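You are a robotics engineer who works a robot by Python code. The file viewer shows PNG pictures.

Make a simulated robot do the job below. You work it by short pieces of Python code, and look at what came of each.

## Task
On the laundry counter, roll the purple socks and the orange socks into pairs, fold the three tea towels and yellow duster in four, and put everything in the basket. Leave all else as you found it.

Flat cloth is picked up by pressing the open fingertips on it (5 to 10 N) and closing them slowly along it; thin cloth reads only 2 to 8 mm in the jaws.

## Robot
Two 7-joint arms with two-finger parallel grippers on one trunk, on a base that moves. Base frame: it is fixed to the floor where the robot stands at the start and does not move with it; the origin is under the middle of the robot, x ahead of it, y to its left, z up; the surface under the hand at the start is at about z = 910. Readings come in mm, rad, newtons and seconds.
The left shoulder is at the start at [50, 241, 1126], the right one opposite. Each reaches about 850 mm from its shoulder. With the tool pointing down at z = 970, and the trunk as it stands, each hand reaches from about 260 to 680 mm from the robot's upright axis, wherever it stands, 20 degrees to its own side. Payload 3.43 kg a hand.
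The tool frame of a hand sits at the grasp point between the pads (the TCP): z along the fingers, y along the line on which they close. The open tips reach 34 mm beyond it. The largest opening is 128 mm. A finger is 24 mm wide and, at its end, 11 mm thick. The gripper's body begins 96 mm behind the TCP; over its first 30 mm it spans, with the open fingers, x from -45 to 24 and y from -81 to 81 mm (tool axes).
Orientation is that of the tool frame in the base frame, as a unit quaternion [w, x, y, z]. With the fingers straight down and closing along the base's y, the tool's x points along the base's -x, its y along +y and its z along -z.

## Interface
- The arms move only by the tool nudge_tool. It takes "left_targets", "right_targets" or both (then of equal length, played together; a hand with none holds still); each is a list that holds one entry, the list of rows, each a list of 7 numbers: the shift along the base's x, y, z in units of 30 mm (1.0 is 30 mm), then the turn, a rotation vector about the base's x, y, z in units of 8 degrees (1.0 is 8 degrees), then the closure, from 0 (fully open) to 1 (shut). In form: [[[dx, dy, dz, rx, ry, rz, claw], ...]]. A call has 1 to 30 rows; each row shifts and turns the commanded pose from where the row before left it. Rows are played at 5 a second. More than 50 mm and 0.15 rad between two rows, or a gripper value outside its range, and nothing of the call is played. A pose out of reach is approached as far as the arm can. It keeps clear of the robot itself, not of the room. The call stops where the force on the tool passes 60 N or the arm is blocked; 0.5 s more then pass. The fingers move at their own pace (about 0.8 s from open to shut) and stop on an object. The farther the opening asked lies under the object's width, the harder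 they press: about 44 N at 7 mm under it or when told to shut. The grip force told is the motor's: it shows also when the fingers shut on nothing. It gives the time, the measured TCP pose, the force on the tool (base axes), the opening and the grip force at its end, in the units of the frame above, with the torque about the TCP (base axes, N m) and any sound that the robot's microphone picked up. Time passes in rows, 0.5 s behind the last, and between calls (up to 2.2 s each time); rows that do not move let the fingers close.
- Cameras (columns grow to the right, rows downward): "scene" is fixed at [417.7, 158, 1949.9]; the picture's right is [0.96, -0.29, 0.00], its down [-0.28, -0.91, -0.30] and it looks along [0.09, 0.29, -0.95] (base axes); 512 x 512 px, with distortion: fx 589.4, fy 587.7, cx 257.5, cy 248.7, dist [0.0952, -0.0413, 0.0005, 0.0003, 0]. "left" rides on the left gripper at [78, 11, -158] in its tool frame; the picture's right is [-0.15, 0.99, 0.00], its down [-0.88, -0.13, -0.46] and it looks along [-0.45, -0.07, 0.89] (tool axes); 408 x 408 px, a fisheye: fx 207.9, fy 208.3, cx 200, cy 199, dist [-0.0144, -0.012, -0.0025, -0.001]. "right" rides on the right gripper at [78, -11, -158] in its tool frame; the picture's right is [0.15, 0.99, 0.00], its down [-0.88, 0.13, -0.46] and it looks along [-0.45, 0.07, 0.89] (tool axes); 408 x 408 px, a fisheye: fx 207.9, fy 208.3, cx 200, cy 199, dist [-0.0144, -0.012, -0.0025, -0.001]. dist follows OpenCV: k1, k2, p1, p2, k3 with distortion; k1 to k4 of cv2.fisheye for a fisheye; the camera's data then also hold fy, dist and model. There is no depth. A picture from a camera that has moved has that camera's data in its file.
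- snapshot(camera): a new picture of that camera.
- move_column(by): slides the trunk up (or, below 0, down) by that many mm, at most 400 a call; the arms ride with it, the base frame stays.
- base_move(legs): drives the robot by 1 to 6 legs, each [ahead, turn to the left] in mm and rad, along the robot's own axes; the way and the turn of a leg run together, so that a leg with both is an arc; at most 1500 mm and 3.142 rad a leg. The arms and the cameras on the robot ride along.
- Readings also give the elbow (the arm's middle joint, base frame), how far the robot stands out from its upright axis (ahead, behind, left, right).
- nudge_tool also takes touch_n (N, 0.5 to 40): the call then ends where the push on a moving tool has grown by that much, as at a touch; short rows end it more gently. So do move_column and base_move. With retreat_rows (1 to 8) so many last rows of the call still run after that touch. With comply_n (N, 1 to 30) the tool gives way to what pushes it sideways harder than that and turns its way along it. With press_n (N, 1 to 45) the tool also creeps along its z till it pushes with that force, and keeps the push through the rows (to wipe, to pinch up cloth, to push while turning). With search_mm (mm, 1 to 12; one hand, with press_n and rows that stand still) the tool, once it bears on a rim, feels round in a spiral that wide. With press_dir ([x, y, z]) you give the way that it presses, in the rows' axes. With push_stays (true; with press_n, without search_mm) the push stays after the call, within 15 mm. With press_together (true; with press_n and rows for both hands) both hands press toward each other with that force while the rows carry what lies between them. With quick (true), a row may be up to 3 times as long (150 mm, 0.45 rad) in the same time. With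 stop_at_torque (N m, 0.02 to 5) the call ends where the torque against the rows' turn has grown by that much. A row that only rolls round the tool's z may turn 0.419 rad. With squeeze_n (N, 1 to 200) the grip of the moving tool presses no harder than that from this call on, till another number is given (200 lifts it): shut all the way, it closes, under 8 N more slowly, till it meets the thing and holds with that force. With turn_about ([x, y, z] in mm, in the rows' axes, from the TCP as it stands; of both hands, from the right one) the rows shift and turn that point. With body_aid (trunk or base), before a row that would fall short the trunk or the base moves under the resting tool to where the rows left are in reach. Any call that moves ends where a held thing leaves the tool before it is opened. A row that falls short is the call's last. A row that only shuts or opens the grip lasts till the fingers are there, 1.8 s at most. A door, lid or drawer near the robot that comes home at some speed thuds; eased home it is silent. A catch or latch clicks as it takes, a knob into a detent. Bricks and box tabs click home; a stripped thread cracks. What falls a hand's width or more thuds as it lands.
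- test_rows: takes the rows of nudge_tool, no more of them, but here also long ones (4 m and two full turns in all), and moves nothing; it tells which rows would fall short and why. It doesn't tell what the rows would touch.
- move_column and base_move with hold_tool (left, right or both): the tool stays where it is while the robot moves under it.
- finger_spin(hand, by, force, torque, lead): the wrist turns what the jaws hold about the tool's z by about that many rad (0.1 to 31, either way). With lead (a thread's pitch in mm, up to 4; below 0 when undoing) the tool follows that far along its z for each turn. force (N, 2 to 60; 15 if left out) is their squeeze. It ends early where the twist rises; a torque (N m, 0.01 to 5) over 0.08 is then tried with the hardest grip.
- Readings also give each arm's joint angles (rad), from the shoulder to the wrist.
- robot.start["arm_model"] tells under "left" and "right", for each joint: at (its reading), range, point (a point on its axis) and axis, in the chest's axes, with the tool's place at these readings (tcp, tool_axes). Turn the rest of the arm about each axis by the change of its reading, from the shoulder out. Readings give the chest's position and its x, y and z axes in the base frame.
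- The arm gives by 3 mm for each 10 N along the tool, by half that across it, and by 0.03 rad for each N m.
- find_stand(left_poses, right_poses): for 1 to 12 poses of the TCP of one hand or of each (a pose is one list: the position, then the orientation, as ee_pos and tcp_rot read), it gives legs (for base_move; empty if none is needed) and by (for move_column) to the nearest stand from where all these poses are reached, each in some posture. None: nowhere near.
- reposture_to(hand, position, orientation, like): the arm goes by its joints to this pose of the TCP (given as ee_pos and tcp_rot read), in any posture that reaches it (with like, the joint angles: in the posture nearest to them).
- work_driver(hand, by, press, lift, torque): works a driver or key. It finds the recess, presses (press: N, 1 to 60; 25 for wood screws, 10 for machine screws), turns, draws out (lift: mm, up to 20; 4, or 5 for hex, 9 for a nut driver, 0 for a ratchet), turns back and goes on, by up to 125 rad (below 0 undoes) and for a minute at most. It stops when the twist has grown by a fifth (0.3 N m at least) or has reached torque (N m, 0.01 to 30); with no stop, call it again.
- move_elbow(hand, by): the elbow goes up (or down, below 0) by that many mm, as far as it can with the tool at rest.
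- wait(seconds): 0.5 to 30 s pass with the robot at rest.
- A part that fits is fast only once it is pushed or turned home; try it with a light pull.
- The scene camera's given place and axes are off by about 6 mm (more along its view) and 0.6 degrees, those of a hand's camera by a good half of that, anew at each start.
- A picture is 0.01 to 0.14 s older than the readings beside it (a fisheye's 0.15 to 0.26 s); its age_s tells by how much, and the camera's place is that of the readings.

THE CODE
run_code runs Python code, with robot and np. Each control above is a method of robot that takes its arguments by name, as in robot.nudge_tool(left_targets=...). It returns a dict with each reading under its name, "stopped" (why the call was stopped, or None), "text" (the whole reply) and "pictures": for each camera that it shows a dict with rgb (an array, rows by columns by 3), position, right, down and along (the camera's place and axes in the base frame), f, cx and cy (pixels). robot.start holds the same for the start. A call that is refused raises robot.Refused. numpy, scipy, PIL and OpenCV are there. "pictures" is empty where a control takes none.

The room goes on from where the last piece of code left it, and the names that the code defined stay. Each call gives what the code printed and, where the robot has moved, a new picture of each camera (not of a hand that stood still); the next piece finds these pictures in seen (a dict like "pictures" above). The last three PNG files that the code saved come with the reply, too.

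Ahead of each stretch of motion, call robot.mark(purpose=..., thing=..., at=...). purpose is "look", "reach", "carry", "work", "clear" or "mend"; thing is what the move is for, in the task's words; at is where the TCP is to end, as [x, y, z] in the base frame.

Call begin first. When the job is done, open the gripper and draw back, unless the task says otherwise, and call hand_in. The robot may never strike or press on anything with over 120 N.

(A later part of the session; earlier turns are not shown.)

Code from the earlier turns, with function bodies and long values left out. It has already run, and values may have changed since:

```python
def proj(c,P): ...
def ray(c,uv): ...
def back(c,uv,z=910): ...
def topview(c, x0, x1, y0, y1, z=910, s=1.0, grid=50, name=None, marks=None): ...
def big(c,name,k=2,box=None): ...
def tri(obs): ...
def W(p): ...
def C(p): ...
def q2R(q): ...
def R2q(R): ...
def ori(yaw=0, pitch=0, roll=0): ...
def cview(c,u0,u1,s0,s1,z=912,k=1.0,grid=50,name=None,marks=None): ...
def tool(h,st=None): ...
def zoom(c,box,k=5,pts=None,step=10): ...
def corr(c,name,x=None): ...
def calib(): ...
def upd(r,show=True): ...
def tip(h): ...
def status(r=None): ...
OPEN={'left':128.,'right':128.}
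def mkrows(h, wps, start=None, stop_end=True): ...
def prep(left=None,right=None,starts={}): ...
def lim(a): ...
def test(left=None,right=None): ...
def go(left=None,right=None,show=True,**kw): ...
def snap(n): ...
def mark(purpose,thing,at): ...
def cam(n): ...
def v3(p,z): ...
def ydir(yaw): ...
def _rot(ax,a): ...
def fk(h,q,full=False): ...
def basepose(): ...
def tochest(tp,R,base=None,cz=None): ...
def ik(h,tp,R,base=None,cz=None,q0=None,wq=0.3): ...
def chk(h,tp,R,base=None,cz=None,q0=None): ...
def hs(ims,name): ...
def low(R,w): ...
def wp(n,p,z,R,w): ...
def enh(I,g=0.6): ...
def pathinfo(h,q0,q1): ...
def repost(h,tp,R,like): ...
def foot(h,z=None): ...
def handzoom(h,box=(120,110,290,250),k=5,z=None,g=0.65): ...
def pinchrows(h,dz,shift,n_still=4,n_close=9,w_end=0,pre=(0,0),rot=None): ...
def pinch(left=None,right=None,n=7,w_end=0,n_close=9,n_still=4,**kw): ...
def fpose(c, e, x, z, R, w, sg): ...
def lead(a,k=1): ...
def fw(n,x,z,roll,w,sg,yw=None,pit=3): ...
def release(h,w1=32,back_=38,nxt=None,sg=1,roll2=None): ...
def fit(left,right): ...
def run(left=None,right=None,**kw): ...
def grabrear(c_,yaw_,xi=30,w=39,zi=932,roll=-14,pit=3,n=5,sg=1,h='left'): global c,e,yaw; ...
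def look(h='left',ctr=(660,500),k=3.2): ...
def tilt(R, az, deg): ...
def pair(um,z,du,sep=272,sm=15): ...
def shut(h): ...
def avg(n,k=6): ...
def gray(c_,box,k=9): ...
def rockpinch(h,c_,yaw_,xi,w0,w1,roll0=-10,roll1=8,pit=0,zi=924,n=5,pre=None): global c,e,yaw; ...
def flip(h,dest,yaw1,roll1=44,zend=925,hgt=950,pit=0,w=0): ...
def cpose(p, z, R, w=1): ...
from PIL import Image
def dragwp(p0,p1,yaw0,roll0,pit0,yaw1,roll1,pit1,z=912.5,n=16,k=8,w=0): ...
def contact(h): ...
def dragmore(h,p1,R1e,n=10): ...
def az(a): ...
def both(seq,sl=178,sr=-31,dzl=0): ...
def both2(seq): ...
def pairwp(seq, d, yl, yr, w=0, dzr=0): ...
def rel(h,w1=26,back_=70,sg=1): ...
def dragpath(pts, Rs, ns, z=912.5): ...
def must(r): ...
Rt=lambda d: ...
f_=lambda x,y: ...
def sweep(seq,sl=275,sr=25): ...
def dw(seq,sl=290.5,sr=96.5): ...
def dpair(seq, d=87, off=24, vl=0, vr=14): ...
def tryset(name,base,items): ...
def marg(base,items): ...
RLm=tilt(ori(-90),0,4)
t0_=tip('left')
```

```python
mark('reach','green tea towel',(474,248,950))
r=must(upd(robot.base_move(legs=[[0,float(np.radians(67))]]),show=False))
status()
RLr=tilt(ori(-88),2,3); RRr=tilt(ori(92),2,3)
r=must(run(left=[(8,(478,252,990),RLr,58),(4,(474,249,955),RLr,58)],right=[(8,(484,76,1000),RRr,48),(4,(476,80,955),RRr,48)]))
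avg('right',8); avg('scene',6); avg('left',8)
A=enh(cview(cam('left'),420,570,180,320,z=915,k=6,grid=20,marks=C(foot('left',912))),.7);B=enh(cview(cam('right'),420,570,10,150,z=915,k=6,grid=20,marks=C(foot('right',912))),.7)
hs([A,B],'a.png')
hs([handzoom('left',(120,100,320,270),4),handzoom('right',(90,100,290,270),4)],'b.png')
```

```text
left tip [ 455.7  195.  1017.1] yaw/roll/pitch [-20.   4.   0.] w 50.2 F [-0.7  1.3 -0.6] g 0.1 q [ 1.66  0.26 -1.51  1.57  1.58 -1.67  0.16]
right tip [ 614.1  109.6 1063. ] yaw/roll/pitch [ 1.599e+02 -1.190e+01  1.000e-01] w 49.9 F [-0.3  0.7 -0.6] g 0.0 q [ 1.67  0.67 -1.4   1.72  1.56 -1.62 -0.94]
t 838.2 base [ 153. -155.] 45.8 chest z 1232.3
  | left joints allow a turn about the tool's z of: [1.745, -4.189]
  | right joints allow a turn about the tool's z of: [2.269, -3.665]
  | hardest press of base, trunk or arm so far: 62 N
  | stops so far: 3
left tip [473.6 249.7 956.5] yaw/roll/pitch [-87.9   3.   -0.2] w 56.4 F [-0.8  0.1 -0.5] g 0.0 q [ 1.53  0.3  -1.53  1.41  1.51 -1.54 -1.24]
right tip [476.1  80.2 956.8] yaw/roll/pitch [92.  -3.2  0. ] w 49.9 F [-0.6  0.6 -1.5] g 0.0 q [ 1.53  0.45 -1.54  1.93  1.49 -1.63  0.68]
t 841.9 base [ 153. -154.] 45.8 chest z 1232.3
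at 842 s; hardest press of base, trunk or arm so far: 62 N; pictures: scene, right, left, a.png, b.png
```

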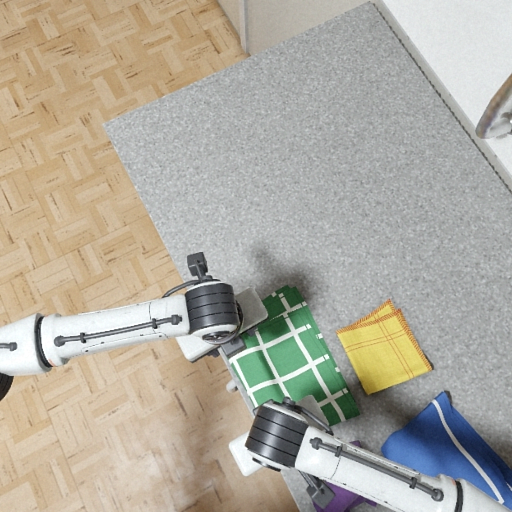

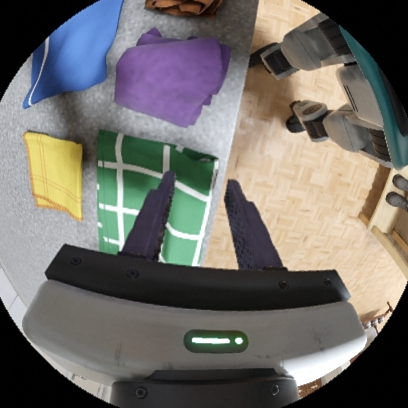

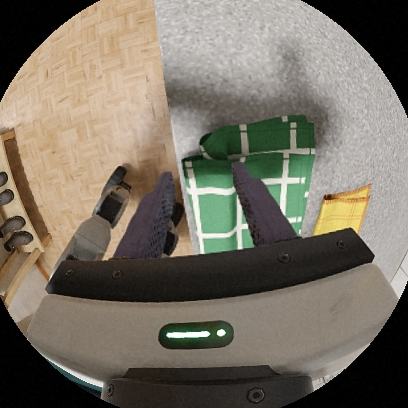

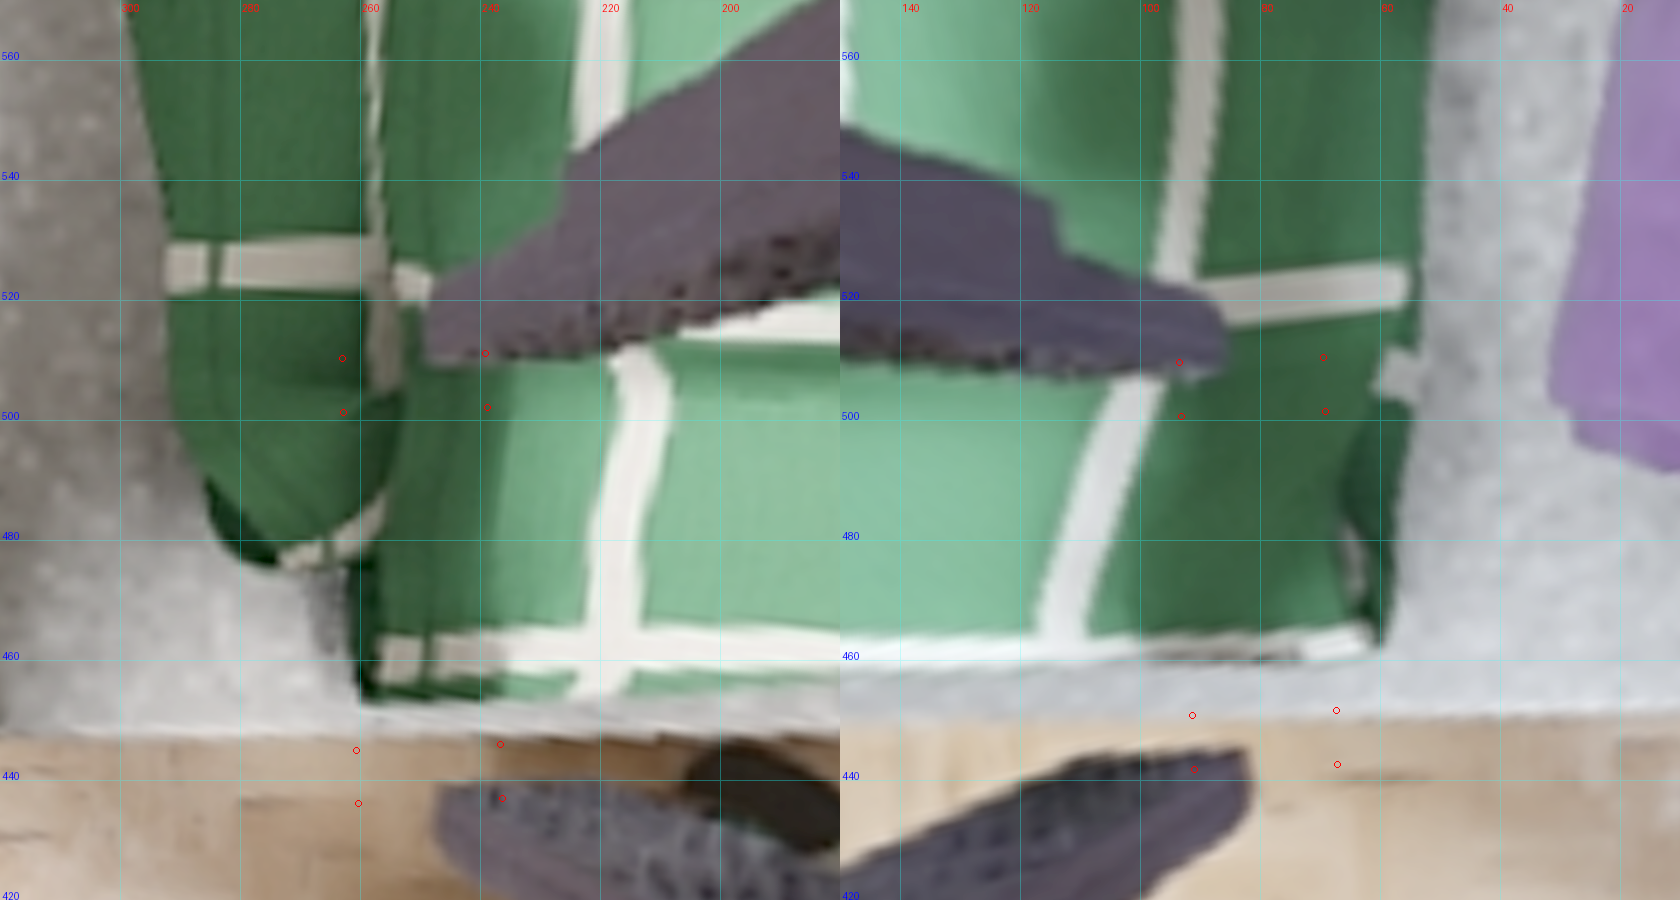

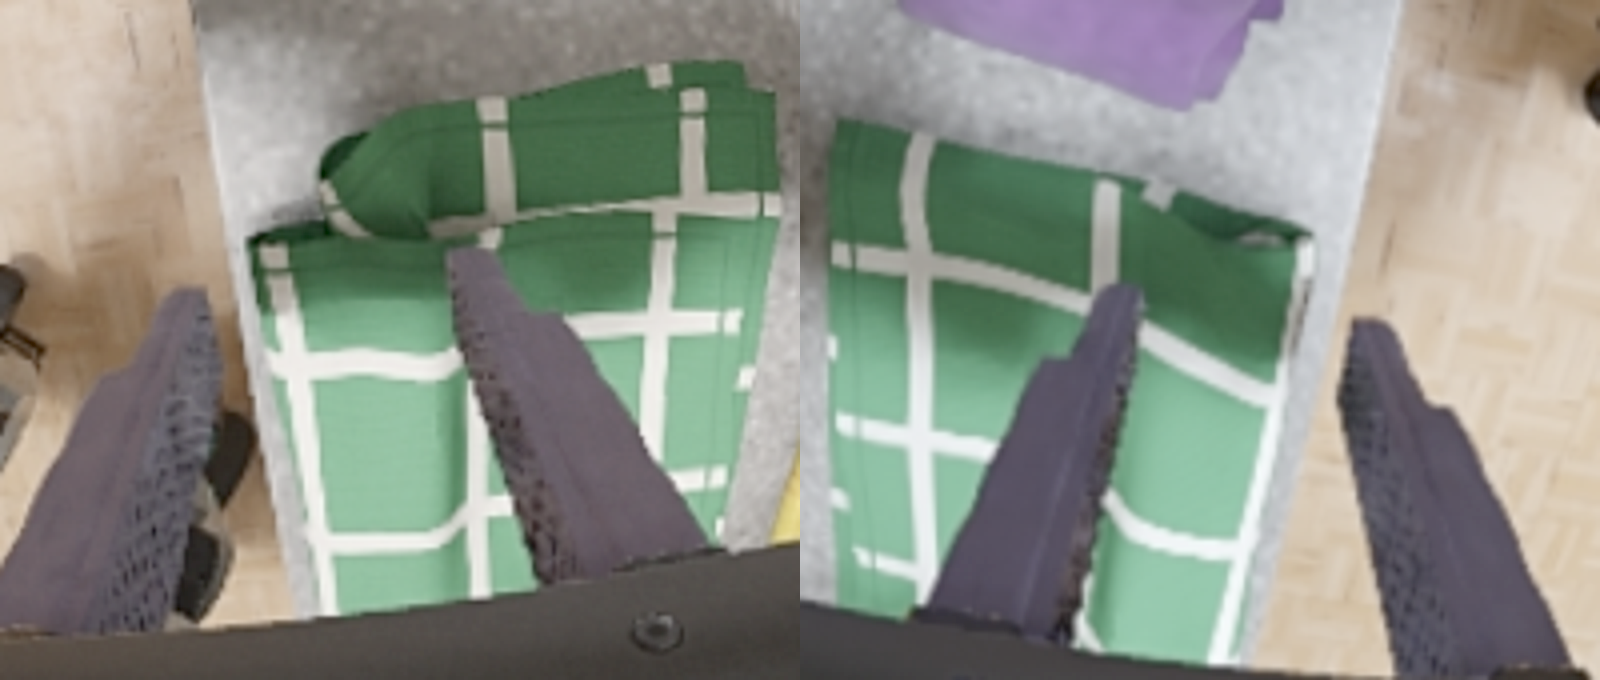

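```python
r=must(run(left=[(5,(477,251,927),RLr,56.4)],right=[(5,(478,81,927),RRr,49.9)],show=False))
mark('work','green tea towel',(503,252,914))
r=pinch(left=(-11,tuple(26*az(2))),right=(-11,tuple(23*az(2))),n=7,n_still=4,n_close=11)
avg('right',8); avg('left',8)
hs([handzoom('left',(140,100,340,270),4),handzoom('right',(70,100,270,270),4)],'b.png')
```

```text
| left joints allow a turn about the tool's z of: [1.571, -4.363]
  | right joints allow a turn about the tool's z of: [2.443, -3.491]
  | hardest press of base, trunk or arm so far: 62 N
  | stops so far: 3
left tip [502.8 250.  919. ] yaw/roll/pitch [-88.    3.    0.4] w 8.3 F [-1.8 -0.7  8.6] g 25.9 q [ 1.46  0.2  -1.54  1.22  1.46 -1.49 -1.32]
right tip [498.9  82.9 914.6] yaw/roll/pitch [92.3 -2.8  0.3] w 13.8 F [-3.3  1.   7.8] g 41.3 q [ 1.46  0.49 -1.61  1.88  1.41 -1.54  0.59]
t 847.3 base [ 153. -154.] 45.8 chest z 1232.3
at 849 s; hardest press of base, trunk or arm so far: 62 N; pictures: scene, right, left, b.png
```

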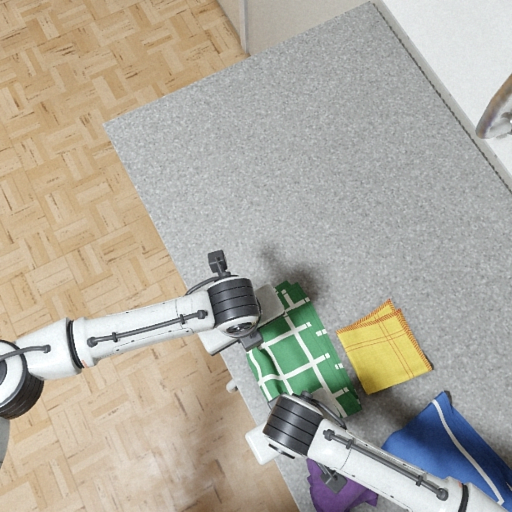

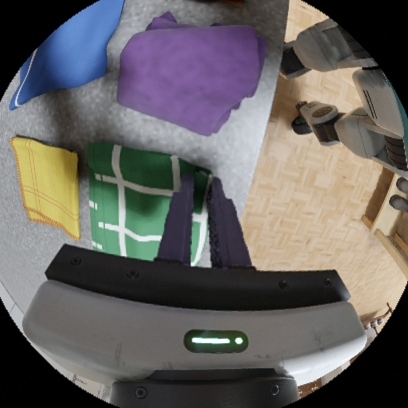

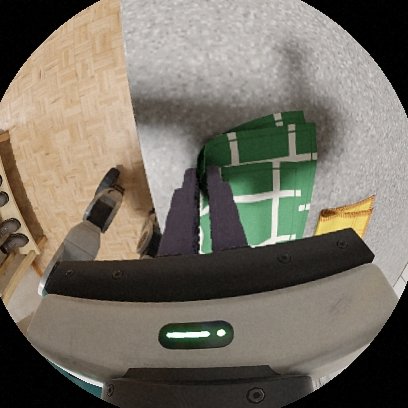

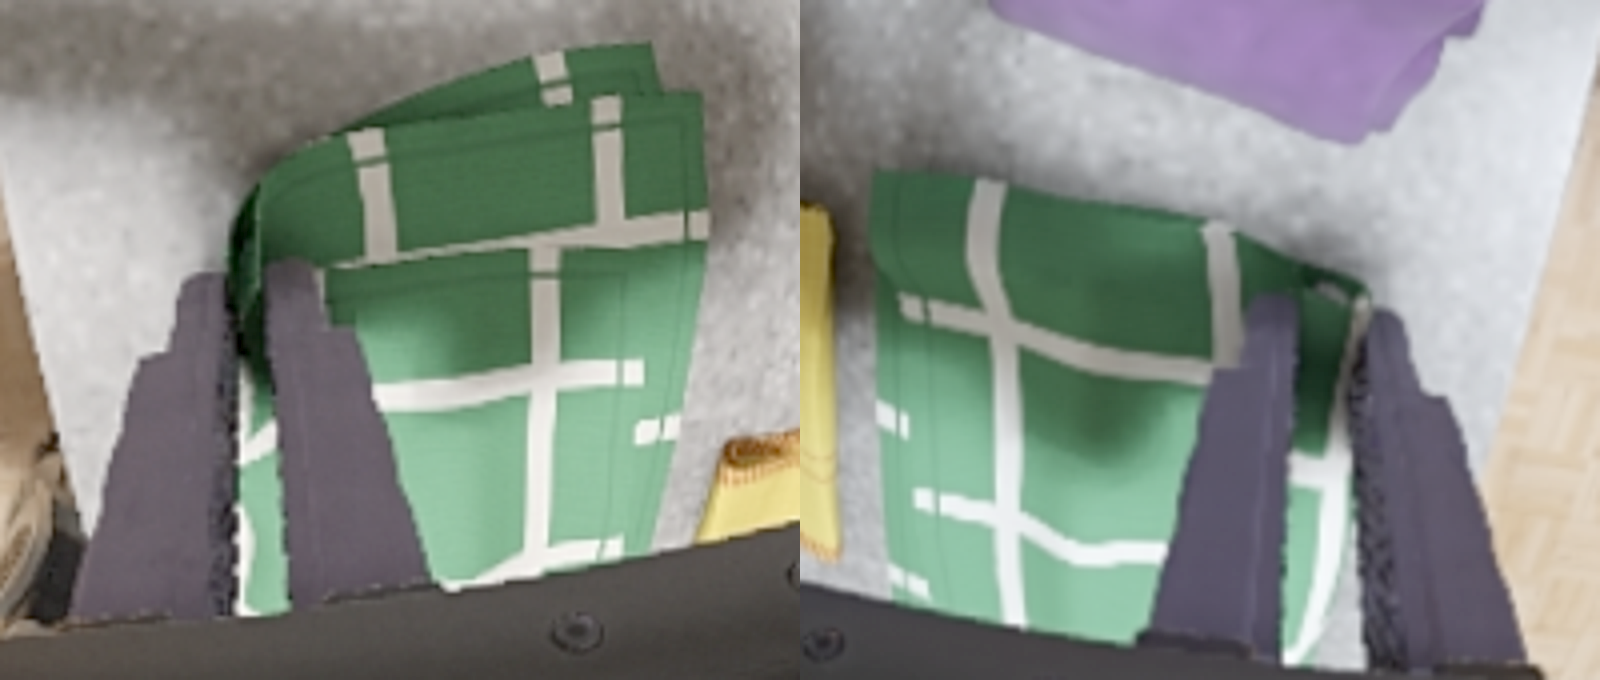

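```python
mark('carry','green tea towel',(520,250,990))
r=must(run(left=[(3,(504,250,934),RLr,0),(6,(520,250,990),RLr,0)],right=[(3,(501,83,931),RRr,0),(6,(520,83,990),RRr,0)]))
avg('right',8); avg('left',8)
hs([handzoom('left',(140,100,340,270),4),handzoom('right',(70,100,270,270),4)],'b.png')
```

```text
| left joints allow a turn about the tool's z of: [1.571, -4.363]
  | right joints allow a turn about the tool's z of: [2.443, -3.491]
  | hardest press of base, trunk or arm so far: 62 N
  | stops so far: 3
left tip [519.9 250.7 984.8] yaw/roll/pitch [-88.    2.8  -0.2] w 4.7 F [-2.2 -0.2  0.2] g 10.1 q [ 1.56  0.14 -1.48  1.14  1.51 -1.61 -1.34]
right tip [521.3  82.5 984.9] yaw/roll/pitch [91.9 -2.9 -0.3] w 12.7 F [-0.9  1.2 -1.9] g 36.3 q [ 1.57  0.52 -1.5   1.85  1.55 -1.67  0.53]
t 851.8 base [ 153. -154.] 45.8 chest z 1232.3
at 852 s; hardest press of base, trunk or arm so far: 62 N; pictures: scene, right, left, b.png
```

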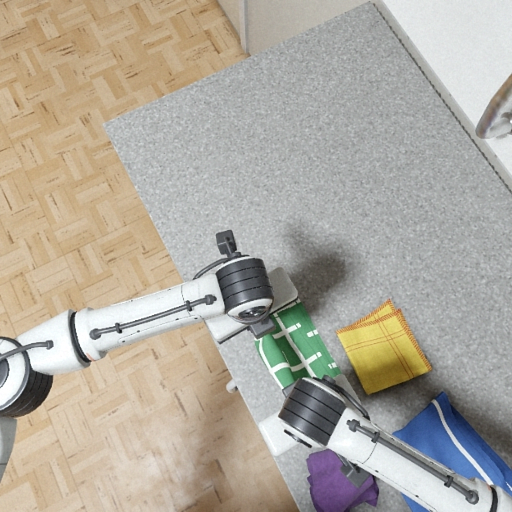

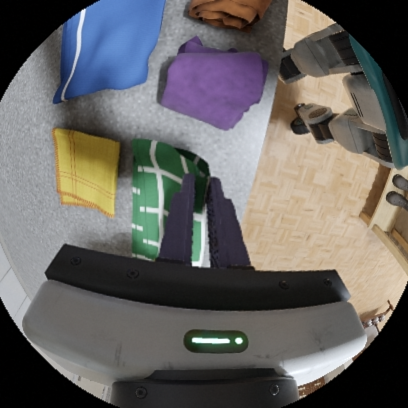

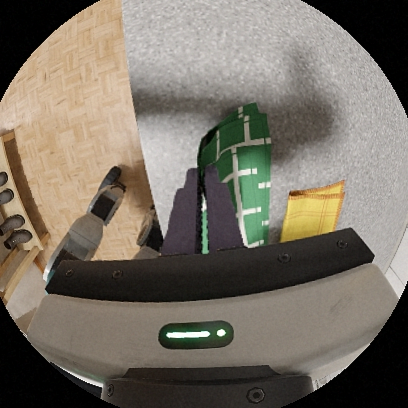

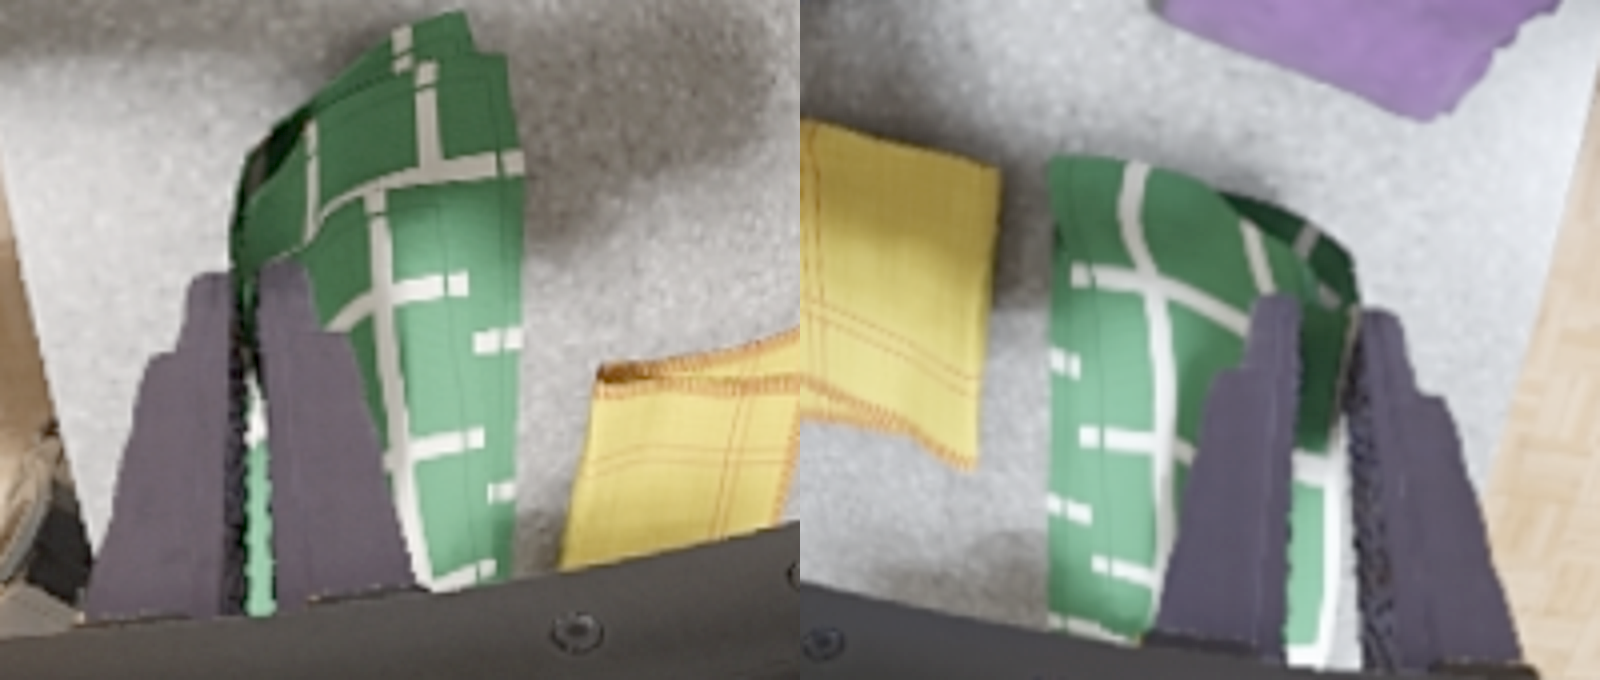

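```python
d=167
Lw,Rw=pairwp([(6,535,168,1070,97,20,5),(6,532,176,1130,125,35,10),(6,524,180,1160,155,44,14)],d,-180,0)
mark('carry','green tea towel',(620,-320,1160))
r=must(run(left=Lw,right=Rw))
avg('right',6); avg('left',6)
hs([handzoom('left',(110,70,290,270),4),handzoom('right',(110,70,290,270),4)],'a.png')
r=must(upd(robot.base_move(legs=[[0,float(np.radians(-24-basepose()[2]))]])))
avg('right',6); avg('left',6)
hs([Image.fromarray(cam(h)['rgb']).resize((816,816),Image.BICUBIC) for h in('left','right')],'b.png')
```

```text
| left joints allow a turn about the tool's z of: [2.967, -2.967]
  | right joints allow a turn about the tool's z of: [3.84, -2.094]
  | hardest press of base, trunk or arm so far: 62 N
  | stops so far: 3
left tip [ 448.9  215.9 1160.3] yaw/roll/pitch [-24.8  13.1   5. ] w 4.7 F [-0.3  0.2 -1.3] g 9.9 q [ 1.93  0.33 -1.41  1.61  1.69 -1.76  0.06]
right tip [ 599.8  145.  1160.4] yaw/roll/pitch [155.1 -13.5  -5.2] w 12.2 F [-0.6 -0.9 -1.2] g 34.3 q [ 1.87  0.46 -1.39  1.52  1.6  -1.79 -0.83]
t 855.7 base [ 153. -154.] 45.8 chest z 1232.3
  | hardest press of base, trunk or arm so far: 62 N
  | stops so far: 3
left tip [ 603.8 -301.9 1160. ] yaw/roll/pitch [-93.7  13.3   5.4] w 4.7 F [-0.7  1.  -0.8] g 10.4 q [ 1.92  0.33 -1.4   1.62  1.69 -1.75  0.06]
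right tip [ 591.4 -467.7 1159.8] yaw/roll/pitch [ 86.1 -13.3  -5.2] w 12.7 F [-0.7 -0.7 -1.5] g 35.9 q [ 1.87  0.46 -1.39  1.52  1.6  -1.79 -0.82]
t 859.8 base [ 152. -155.] -22.9 chest z 1232.3
at 861 s; hardest press of base, trunk or arm so far: 62 N; pictures: scene, right, left, a.png, b.png
```

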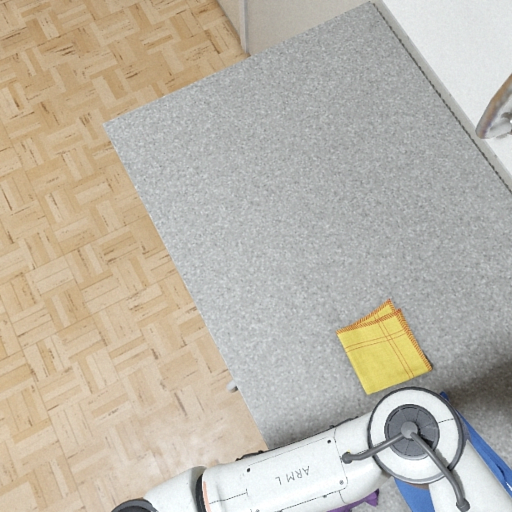

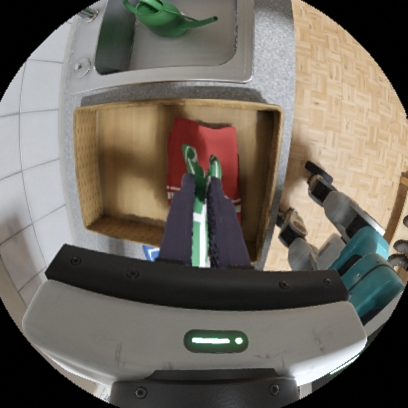

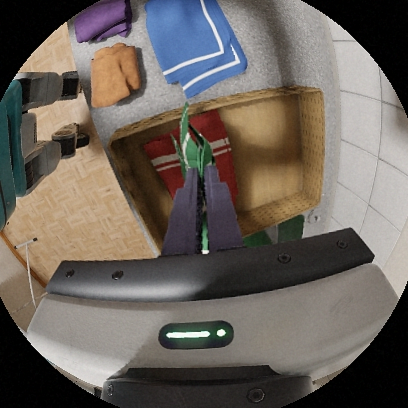

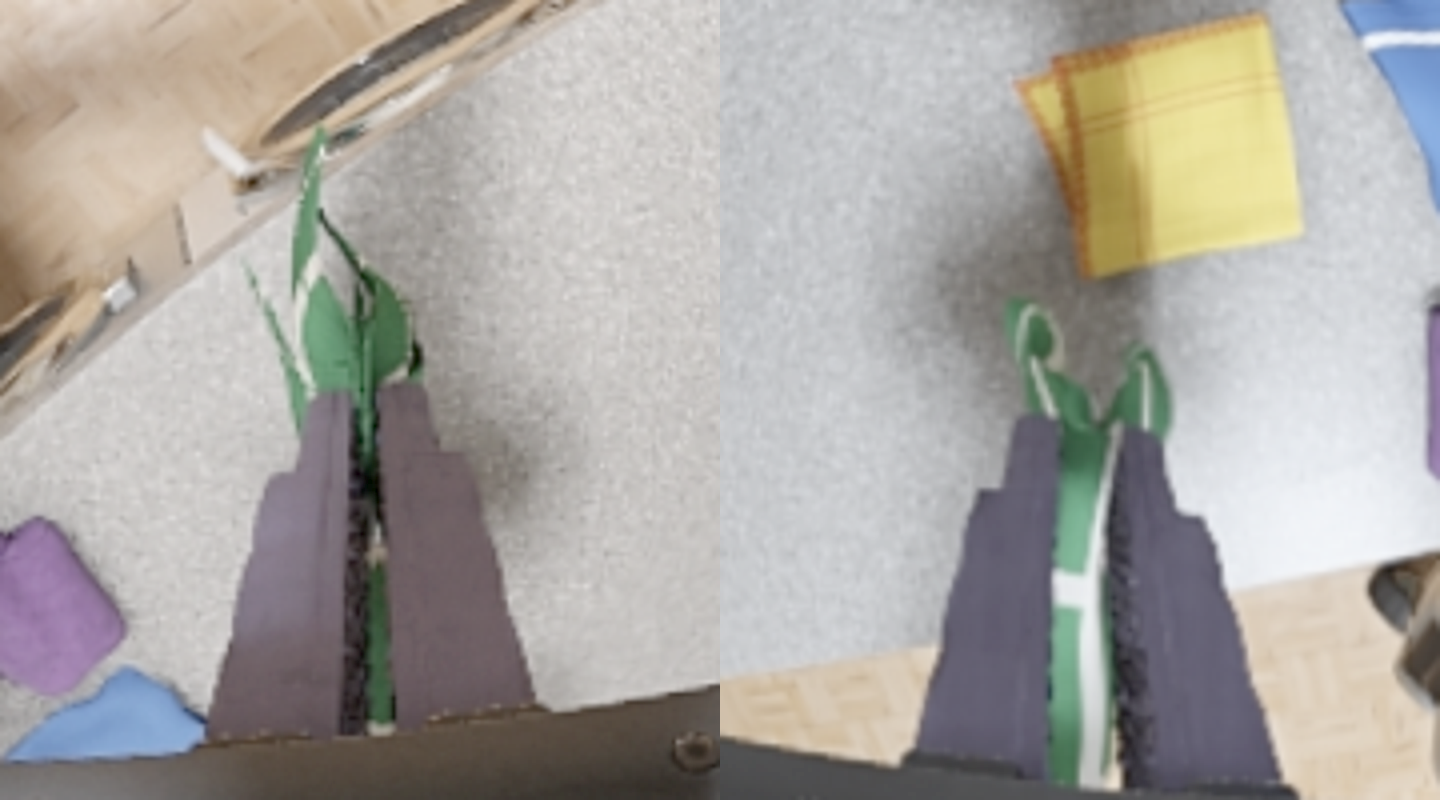

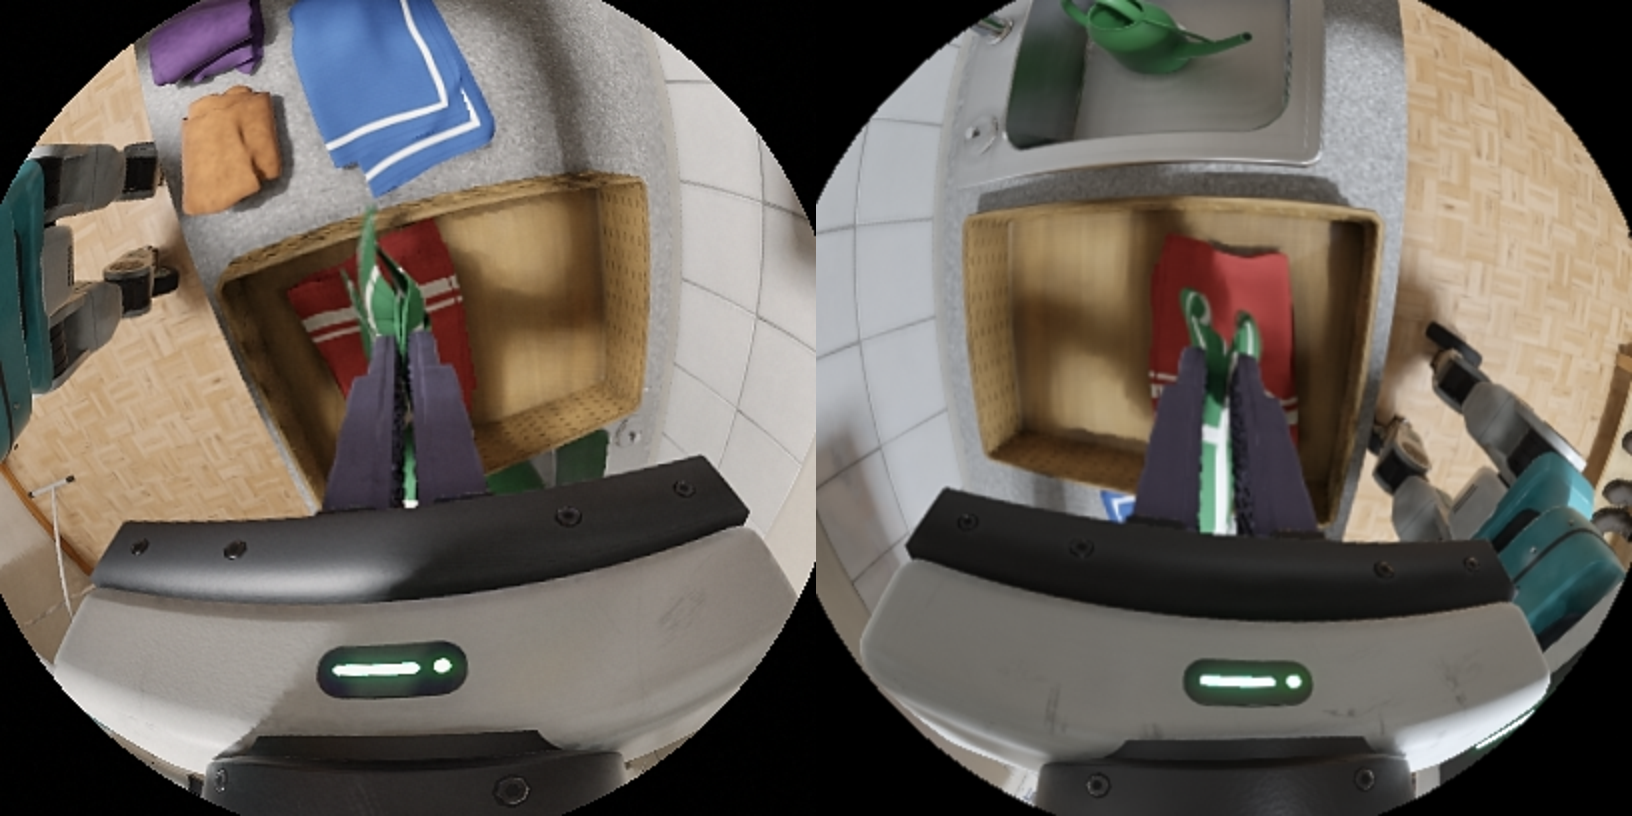

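```python
d=167
Lw,Rw=pairwp([(6,700,-418,1150,88,-10,18),(6,778,-426,1085,90,0,25)],d,-180,0)
mark('carry','green tea towel',(608,-343,942))
r=must(run(left=Lw,right=Rw,show=False))
seq=[(3,762,-426,1052,90,0,25),(2,742,-426,1040,90,0,24),(3,704,-426,1026,90,0,23),(3,672,-426,1003,90,0,22),(3,646,-426,974,90,0,21),(3,626,-426,953,90,0,20),(3,608,-426,942,90,0,20)]
Lw,Rw=pairwp(seq,d,-180,0)
r=must(run(left=Lw,right=Rw))
avg('right',6); avg('left',6)
hs([handzoom('left',(120,70,370,280),4),handzoom('right',(50,80,280,290),4)],'b.png')
```

```text
| left joints allow a turn about the tool's z of: [3.316, -2.967]
  | right joints allow a turn about the tool's z of: [4.014, -2.094]
  | hardest press of base, trunk or arm so far: 62 N
  | stops so far: 3
left tip [ 607.8 -341.8  942.8] yaw/roll/pitch [-90.   19.9  -0.5] w 4.7 F [ 0.7  0.7 -0.8] g 10.9 q [ 1.61  0.13 -1.72  1.61  1.27 -1.54  0.33]
right tip [ 608.8 -509.6  942.1] yaw/roll/pitch [ 90.2 -20.1   0.3] w 12.7 F [ 1.2 -1.2  0.2] g 36.3 q [ 1.46  0.7  -1.54  1.71  1.28 -1.25 -0.93]
t 868.5 base [ 152. -155.] -22.9 chest z 1232.3
at 868 s; hardest press of base, trunk or arm so far: 62 N; pictures: scene, right, left, b.png
```

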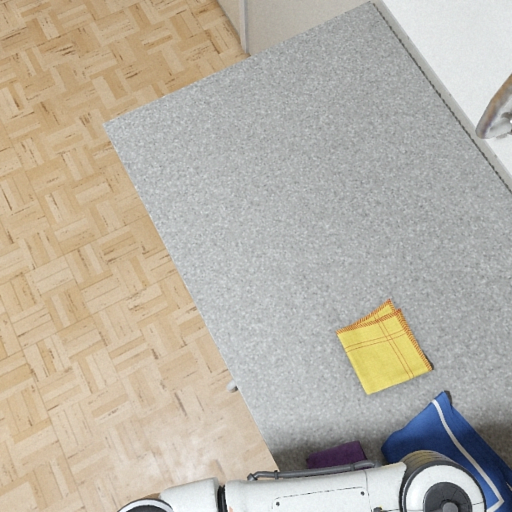

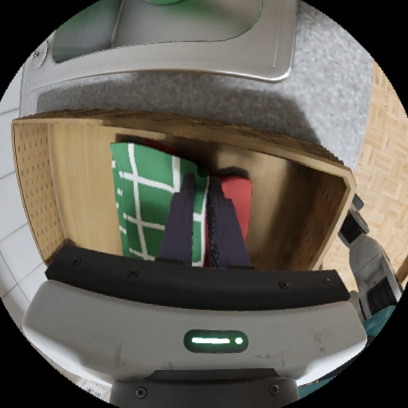

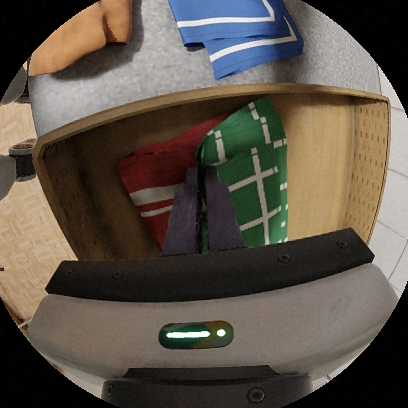

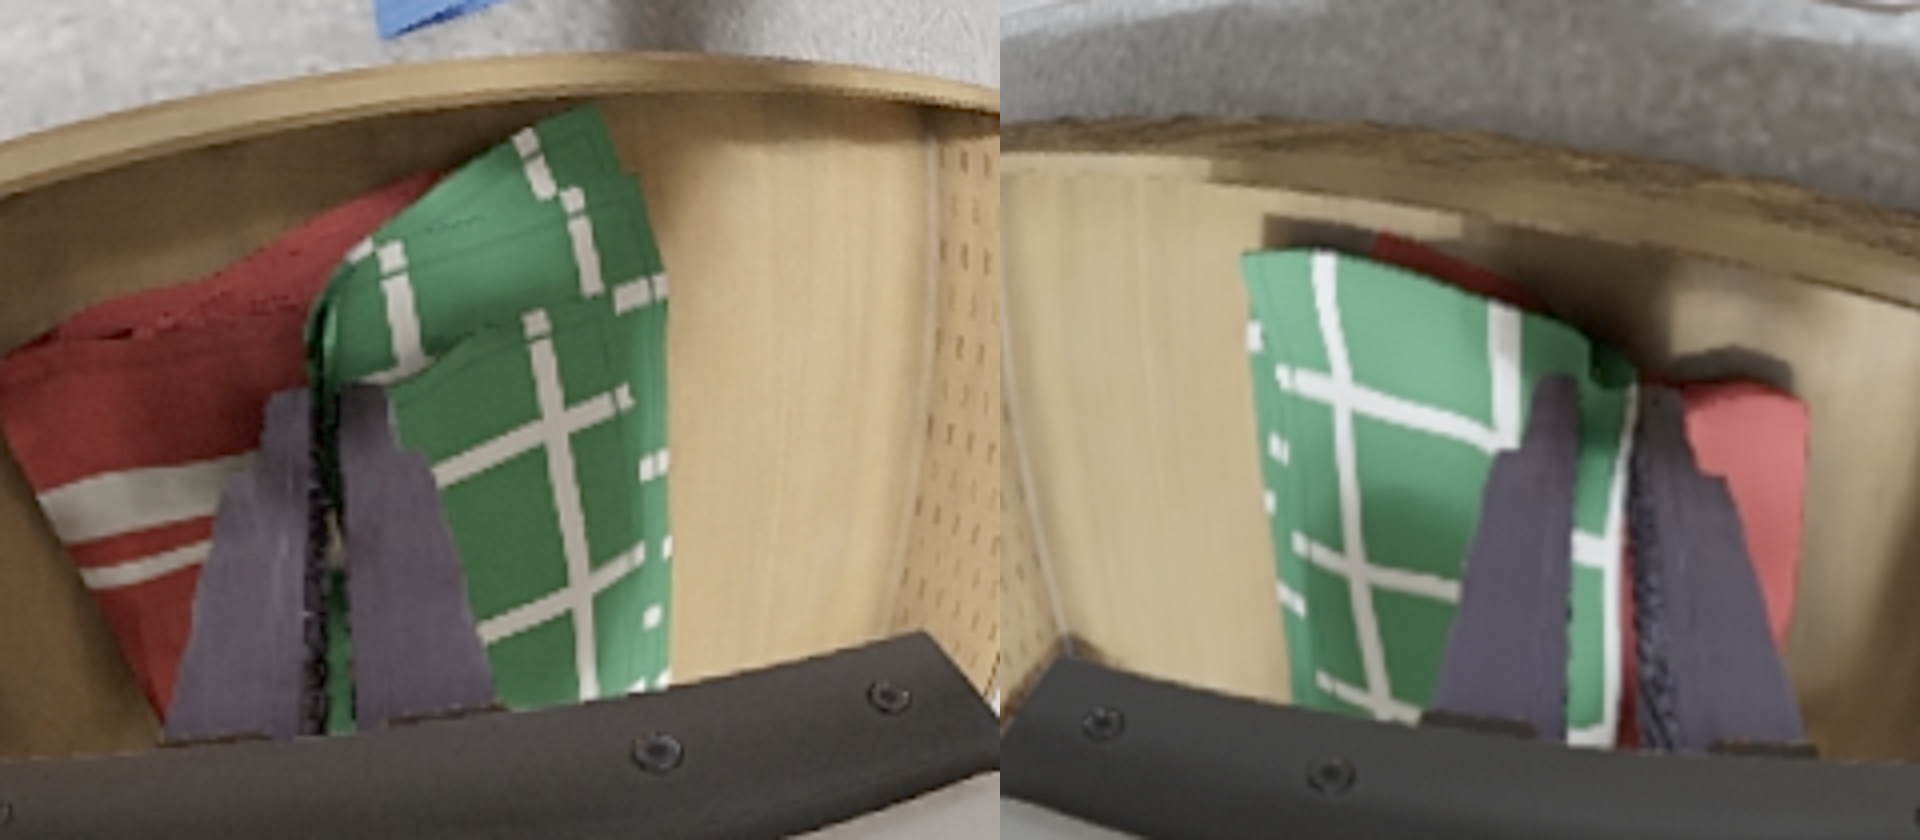

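```python
import inspect
status()
```

```text
left tip [ 607.8 -341.8  942.8] yaw/roll/pitch [-90.   19.9  -0.5] w 4.7 F [ 0.7  0.7 -0.8] g 10.9 q [ 1.61  0.13 -1.72  1.61  1.27 -1.54  0.33]
right tip [ 608.8 -509.6  942.1] yaw/roll/pitch [ 90.2 -20.1   0.3] w 12.7 F [ 1.2 -1.2  0.2] g 36.3 q [ 1.46  0.7  -1.54  1.71  1.28 -1.25 -0.93]
t 868.5 base [ 152. -155.] -22.9 chest z 1232.3
at 868 s; hardest press of base, trunk or arm so far: 62 N; pictures: none, as the robot has not moved
```

```python
mark('clear','green tea towel',(560,-315,1065))
Lw=rel('left',26,60,1); Rw=rel('right',28,60,-1)
aL=Lw[-1][1]; aR=Rw[-1][1]
Lw+=[(2,aL+[-30,0,40],None,32),(3,np.array([560,-315,1075.]),None,40)]
Rw+=[(2,aR+[-30,0,40],None,32),(3,np.array([560,-500,1075.]),None,40)]
print([(w[0],np.round(w[1])) for w in Lw]);print([(w[0],np.round(w[1])) for w in Rw])
must(run(left=Lw,right=Rw,ld=1))
hs([cview(cam('left'),470,950,-600,-230,z=935,k=2),cview(cam('right'),470,950,-600,-230,z=935,k=2)],'a.png')
```

```text
[(4, array([ 618., -342.,  947.])), (4, array([ 597., -342., 1004.])), (2, array([ 567., -342., 1044.])), (3, array([ 560., -315., 1075.]))]
[(4, array([ 616., -510.,  946.])), (4, array([ 595., -510., 1002.])), (2, array([ 565., -510., 1042.])), (3, array([ 560., -500., 1075.]))]
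  | left joints allow a turn about the tool's z of: [3.316, -2.618]
  | right joints allow a turn about the tool's z of: [3.84, -2.094]
  | hardest press of base, trunk or arm so far: 62 N
  | stops so far: 3
left tip [ 560.6 -315.  1074.6] yaw/roll/pitch [-90.1  19.6  -0.2] w 40.8 F [ 0.   0.6 -1.5] g 0.1 q [ 1.82  0.18 -1.51  1.78  1.52 -1.77  0.4 ]
right tip [ 559.7 -499.9 1075.2] yaw/roll/pitch [ 90.2 -20.1   0.2] w 39.8 F [-0.2 -0.3 -1. ] g 0.2 q [ 1.68  0.79 -1.4   1.88  1.5  -1.52 -0.88]
t 872.0 base [ 152. -155.] -22.9 chest z 1232.3
at 872 s; hardest press of base, trunk or arm so far: 62 N; pictures: scene, right, left, a.png
```

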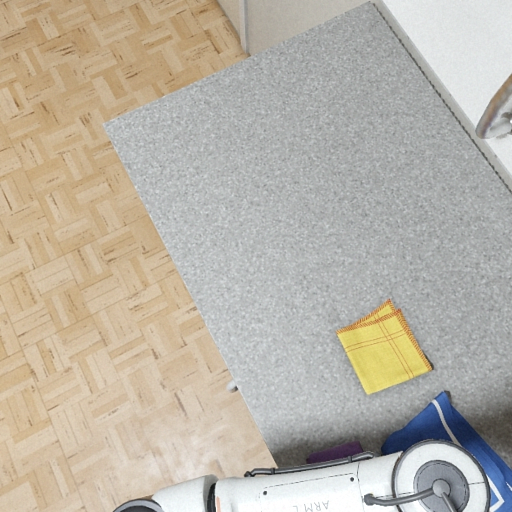

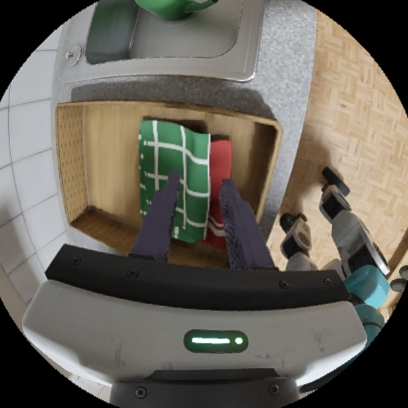

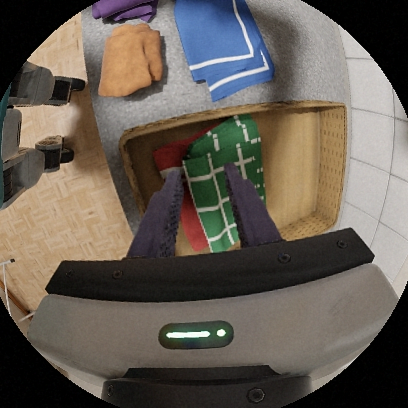

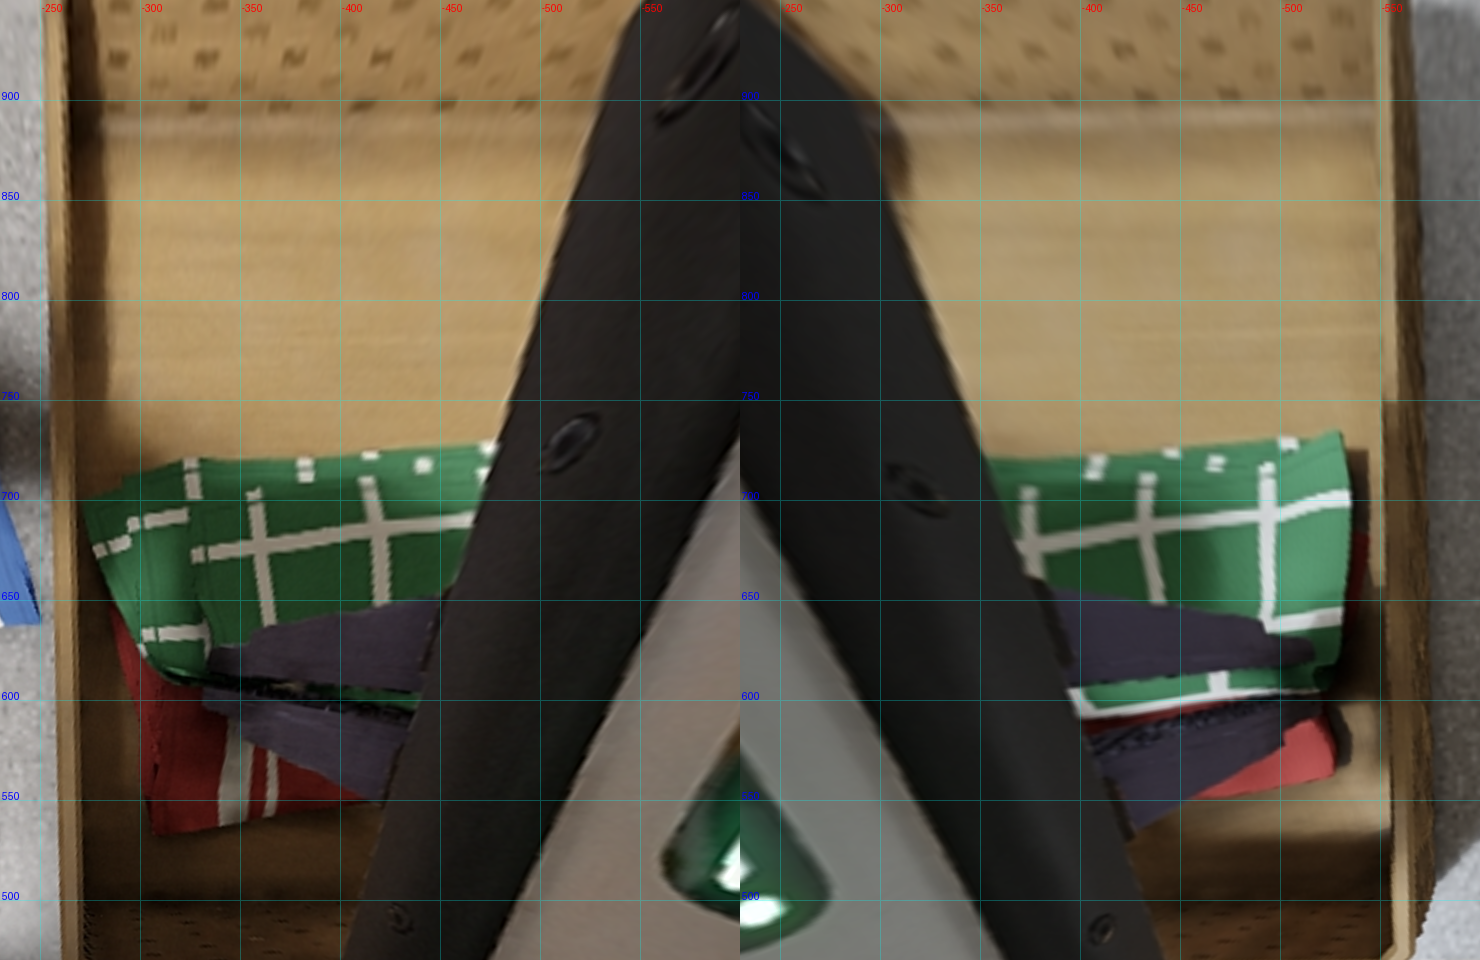

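```python
cl=avg('left',4); cr=avg('right',4)
hs([enh(cview(cl,470,950,-600,-230,z=935,k=2),0.8),enh(cview(cr,470,950,-600,-230,z=935,k=2),0.8)],'a.png')
enh(cview(cl,430,850,-300,100,z=925,k=2.4),0.8).save('b.png')
```

```text
at 872 s; hardest press of base, trunk or arm so far: 62 N; pictures: a.png, b.png
```

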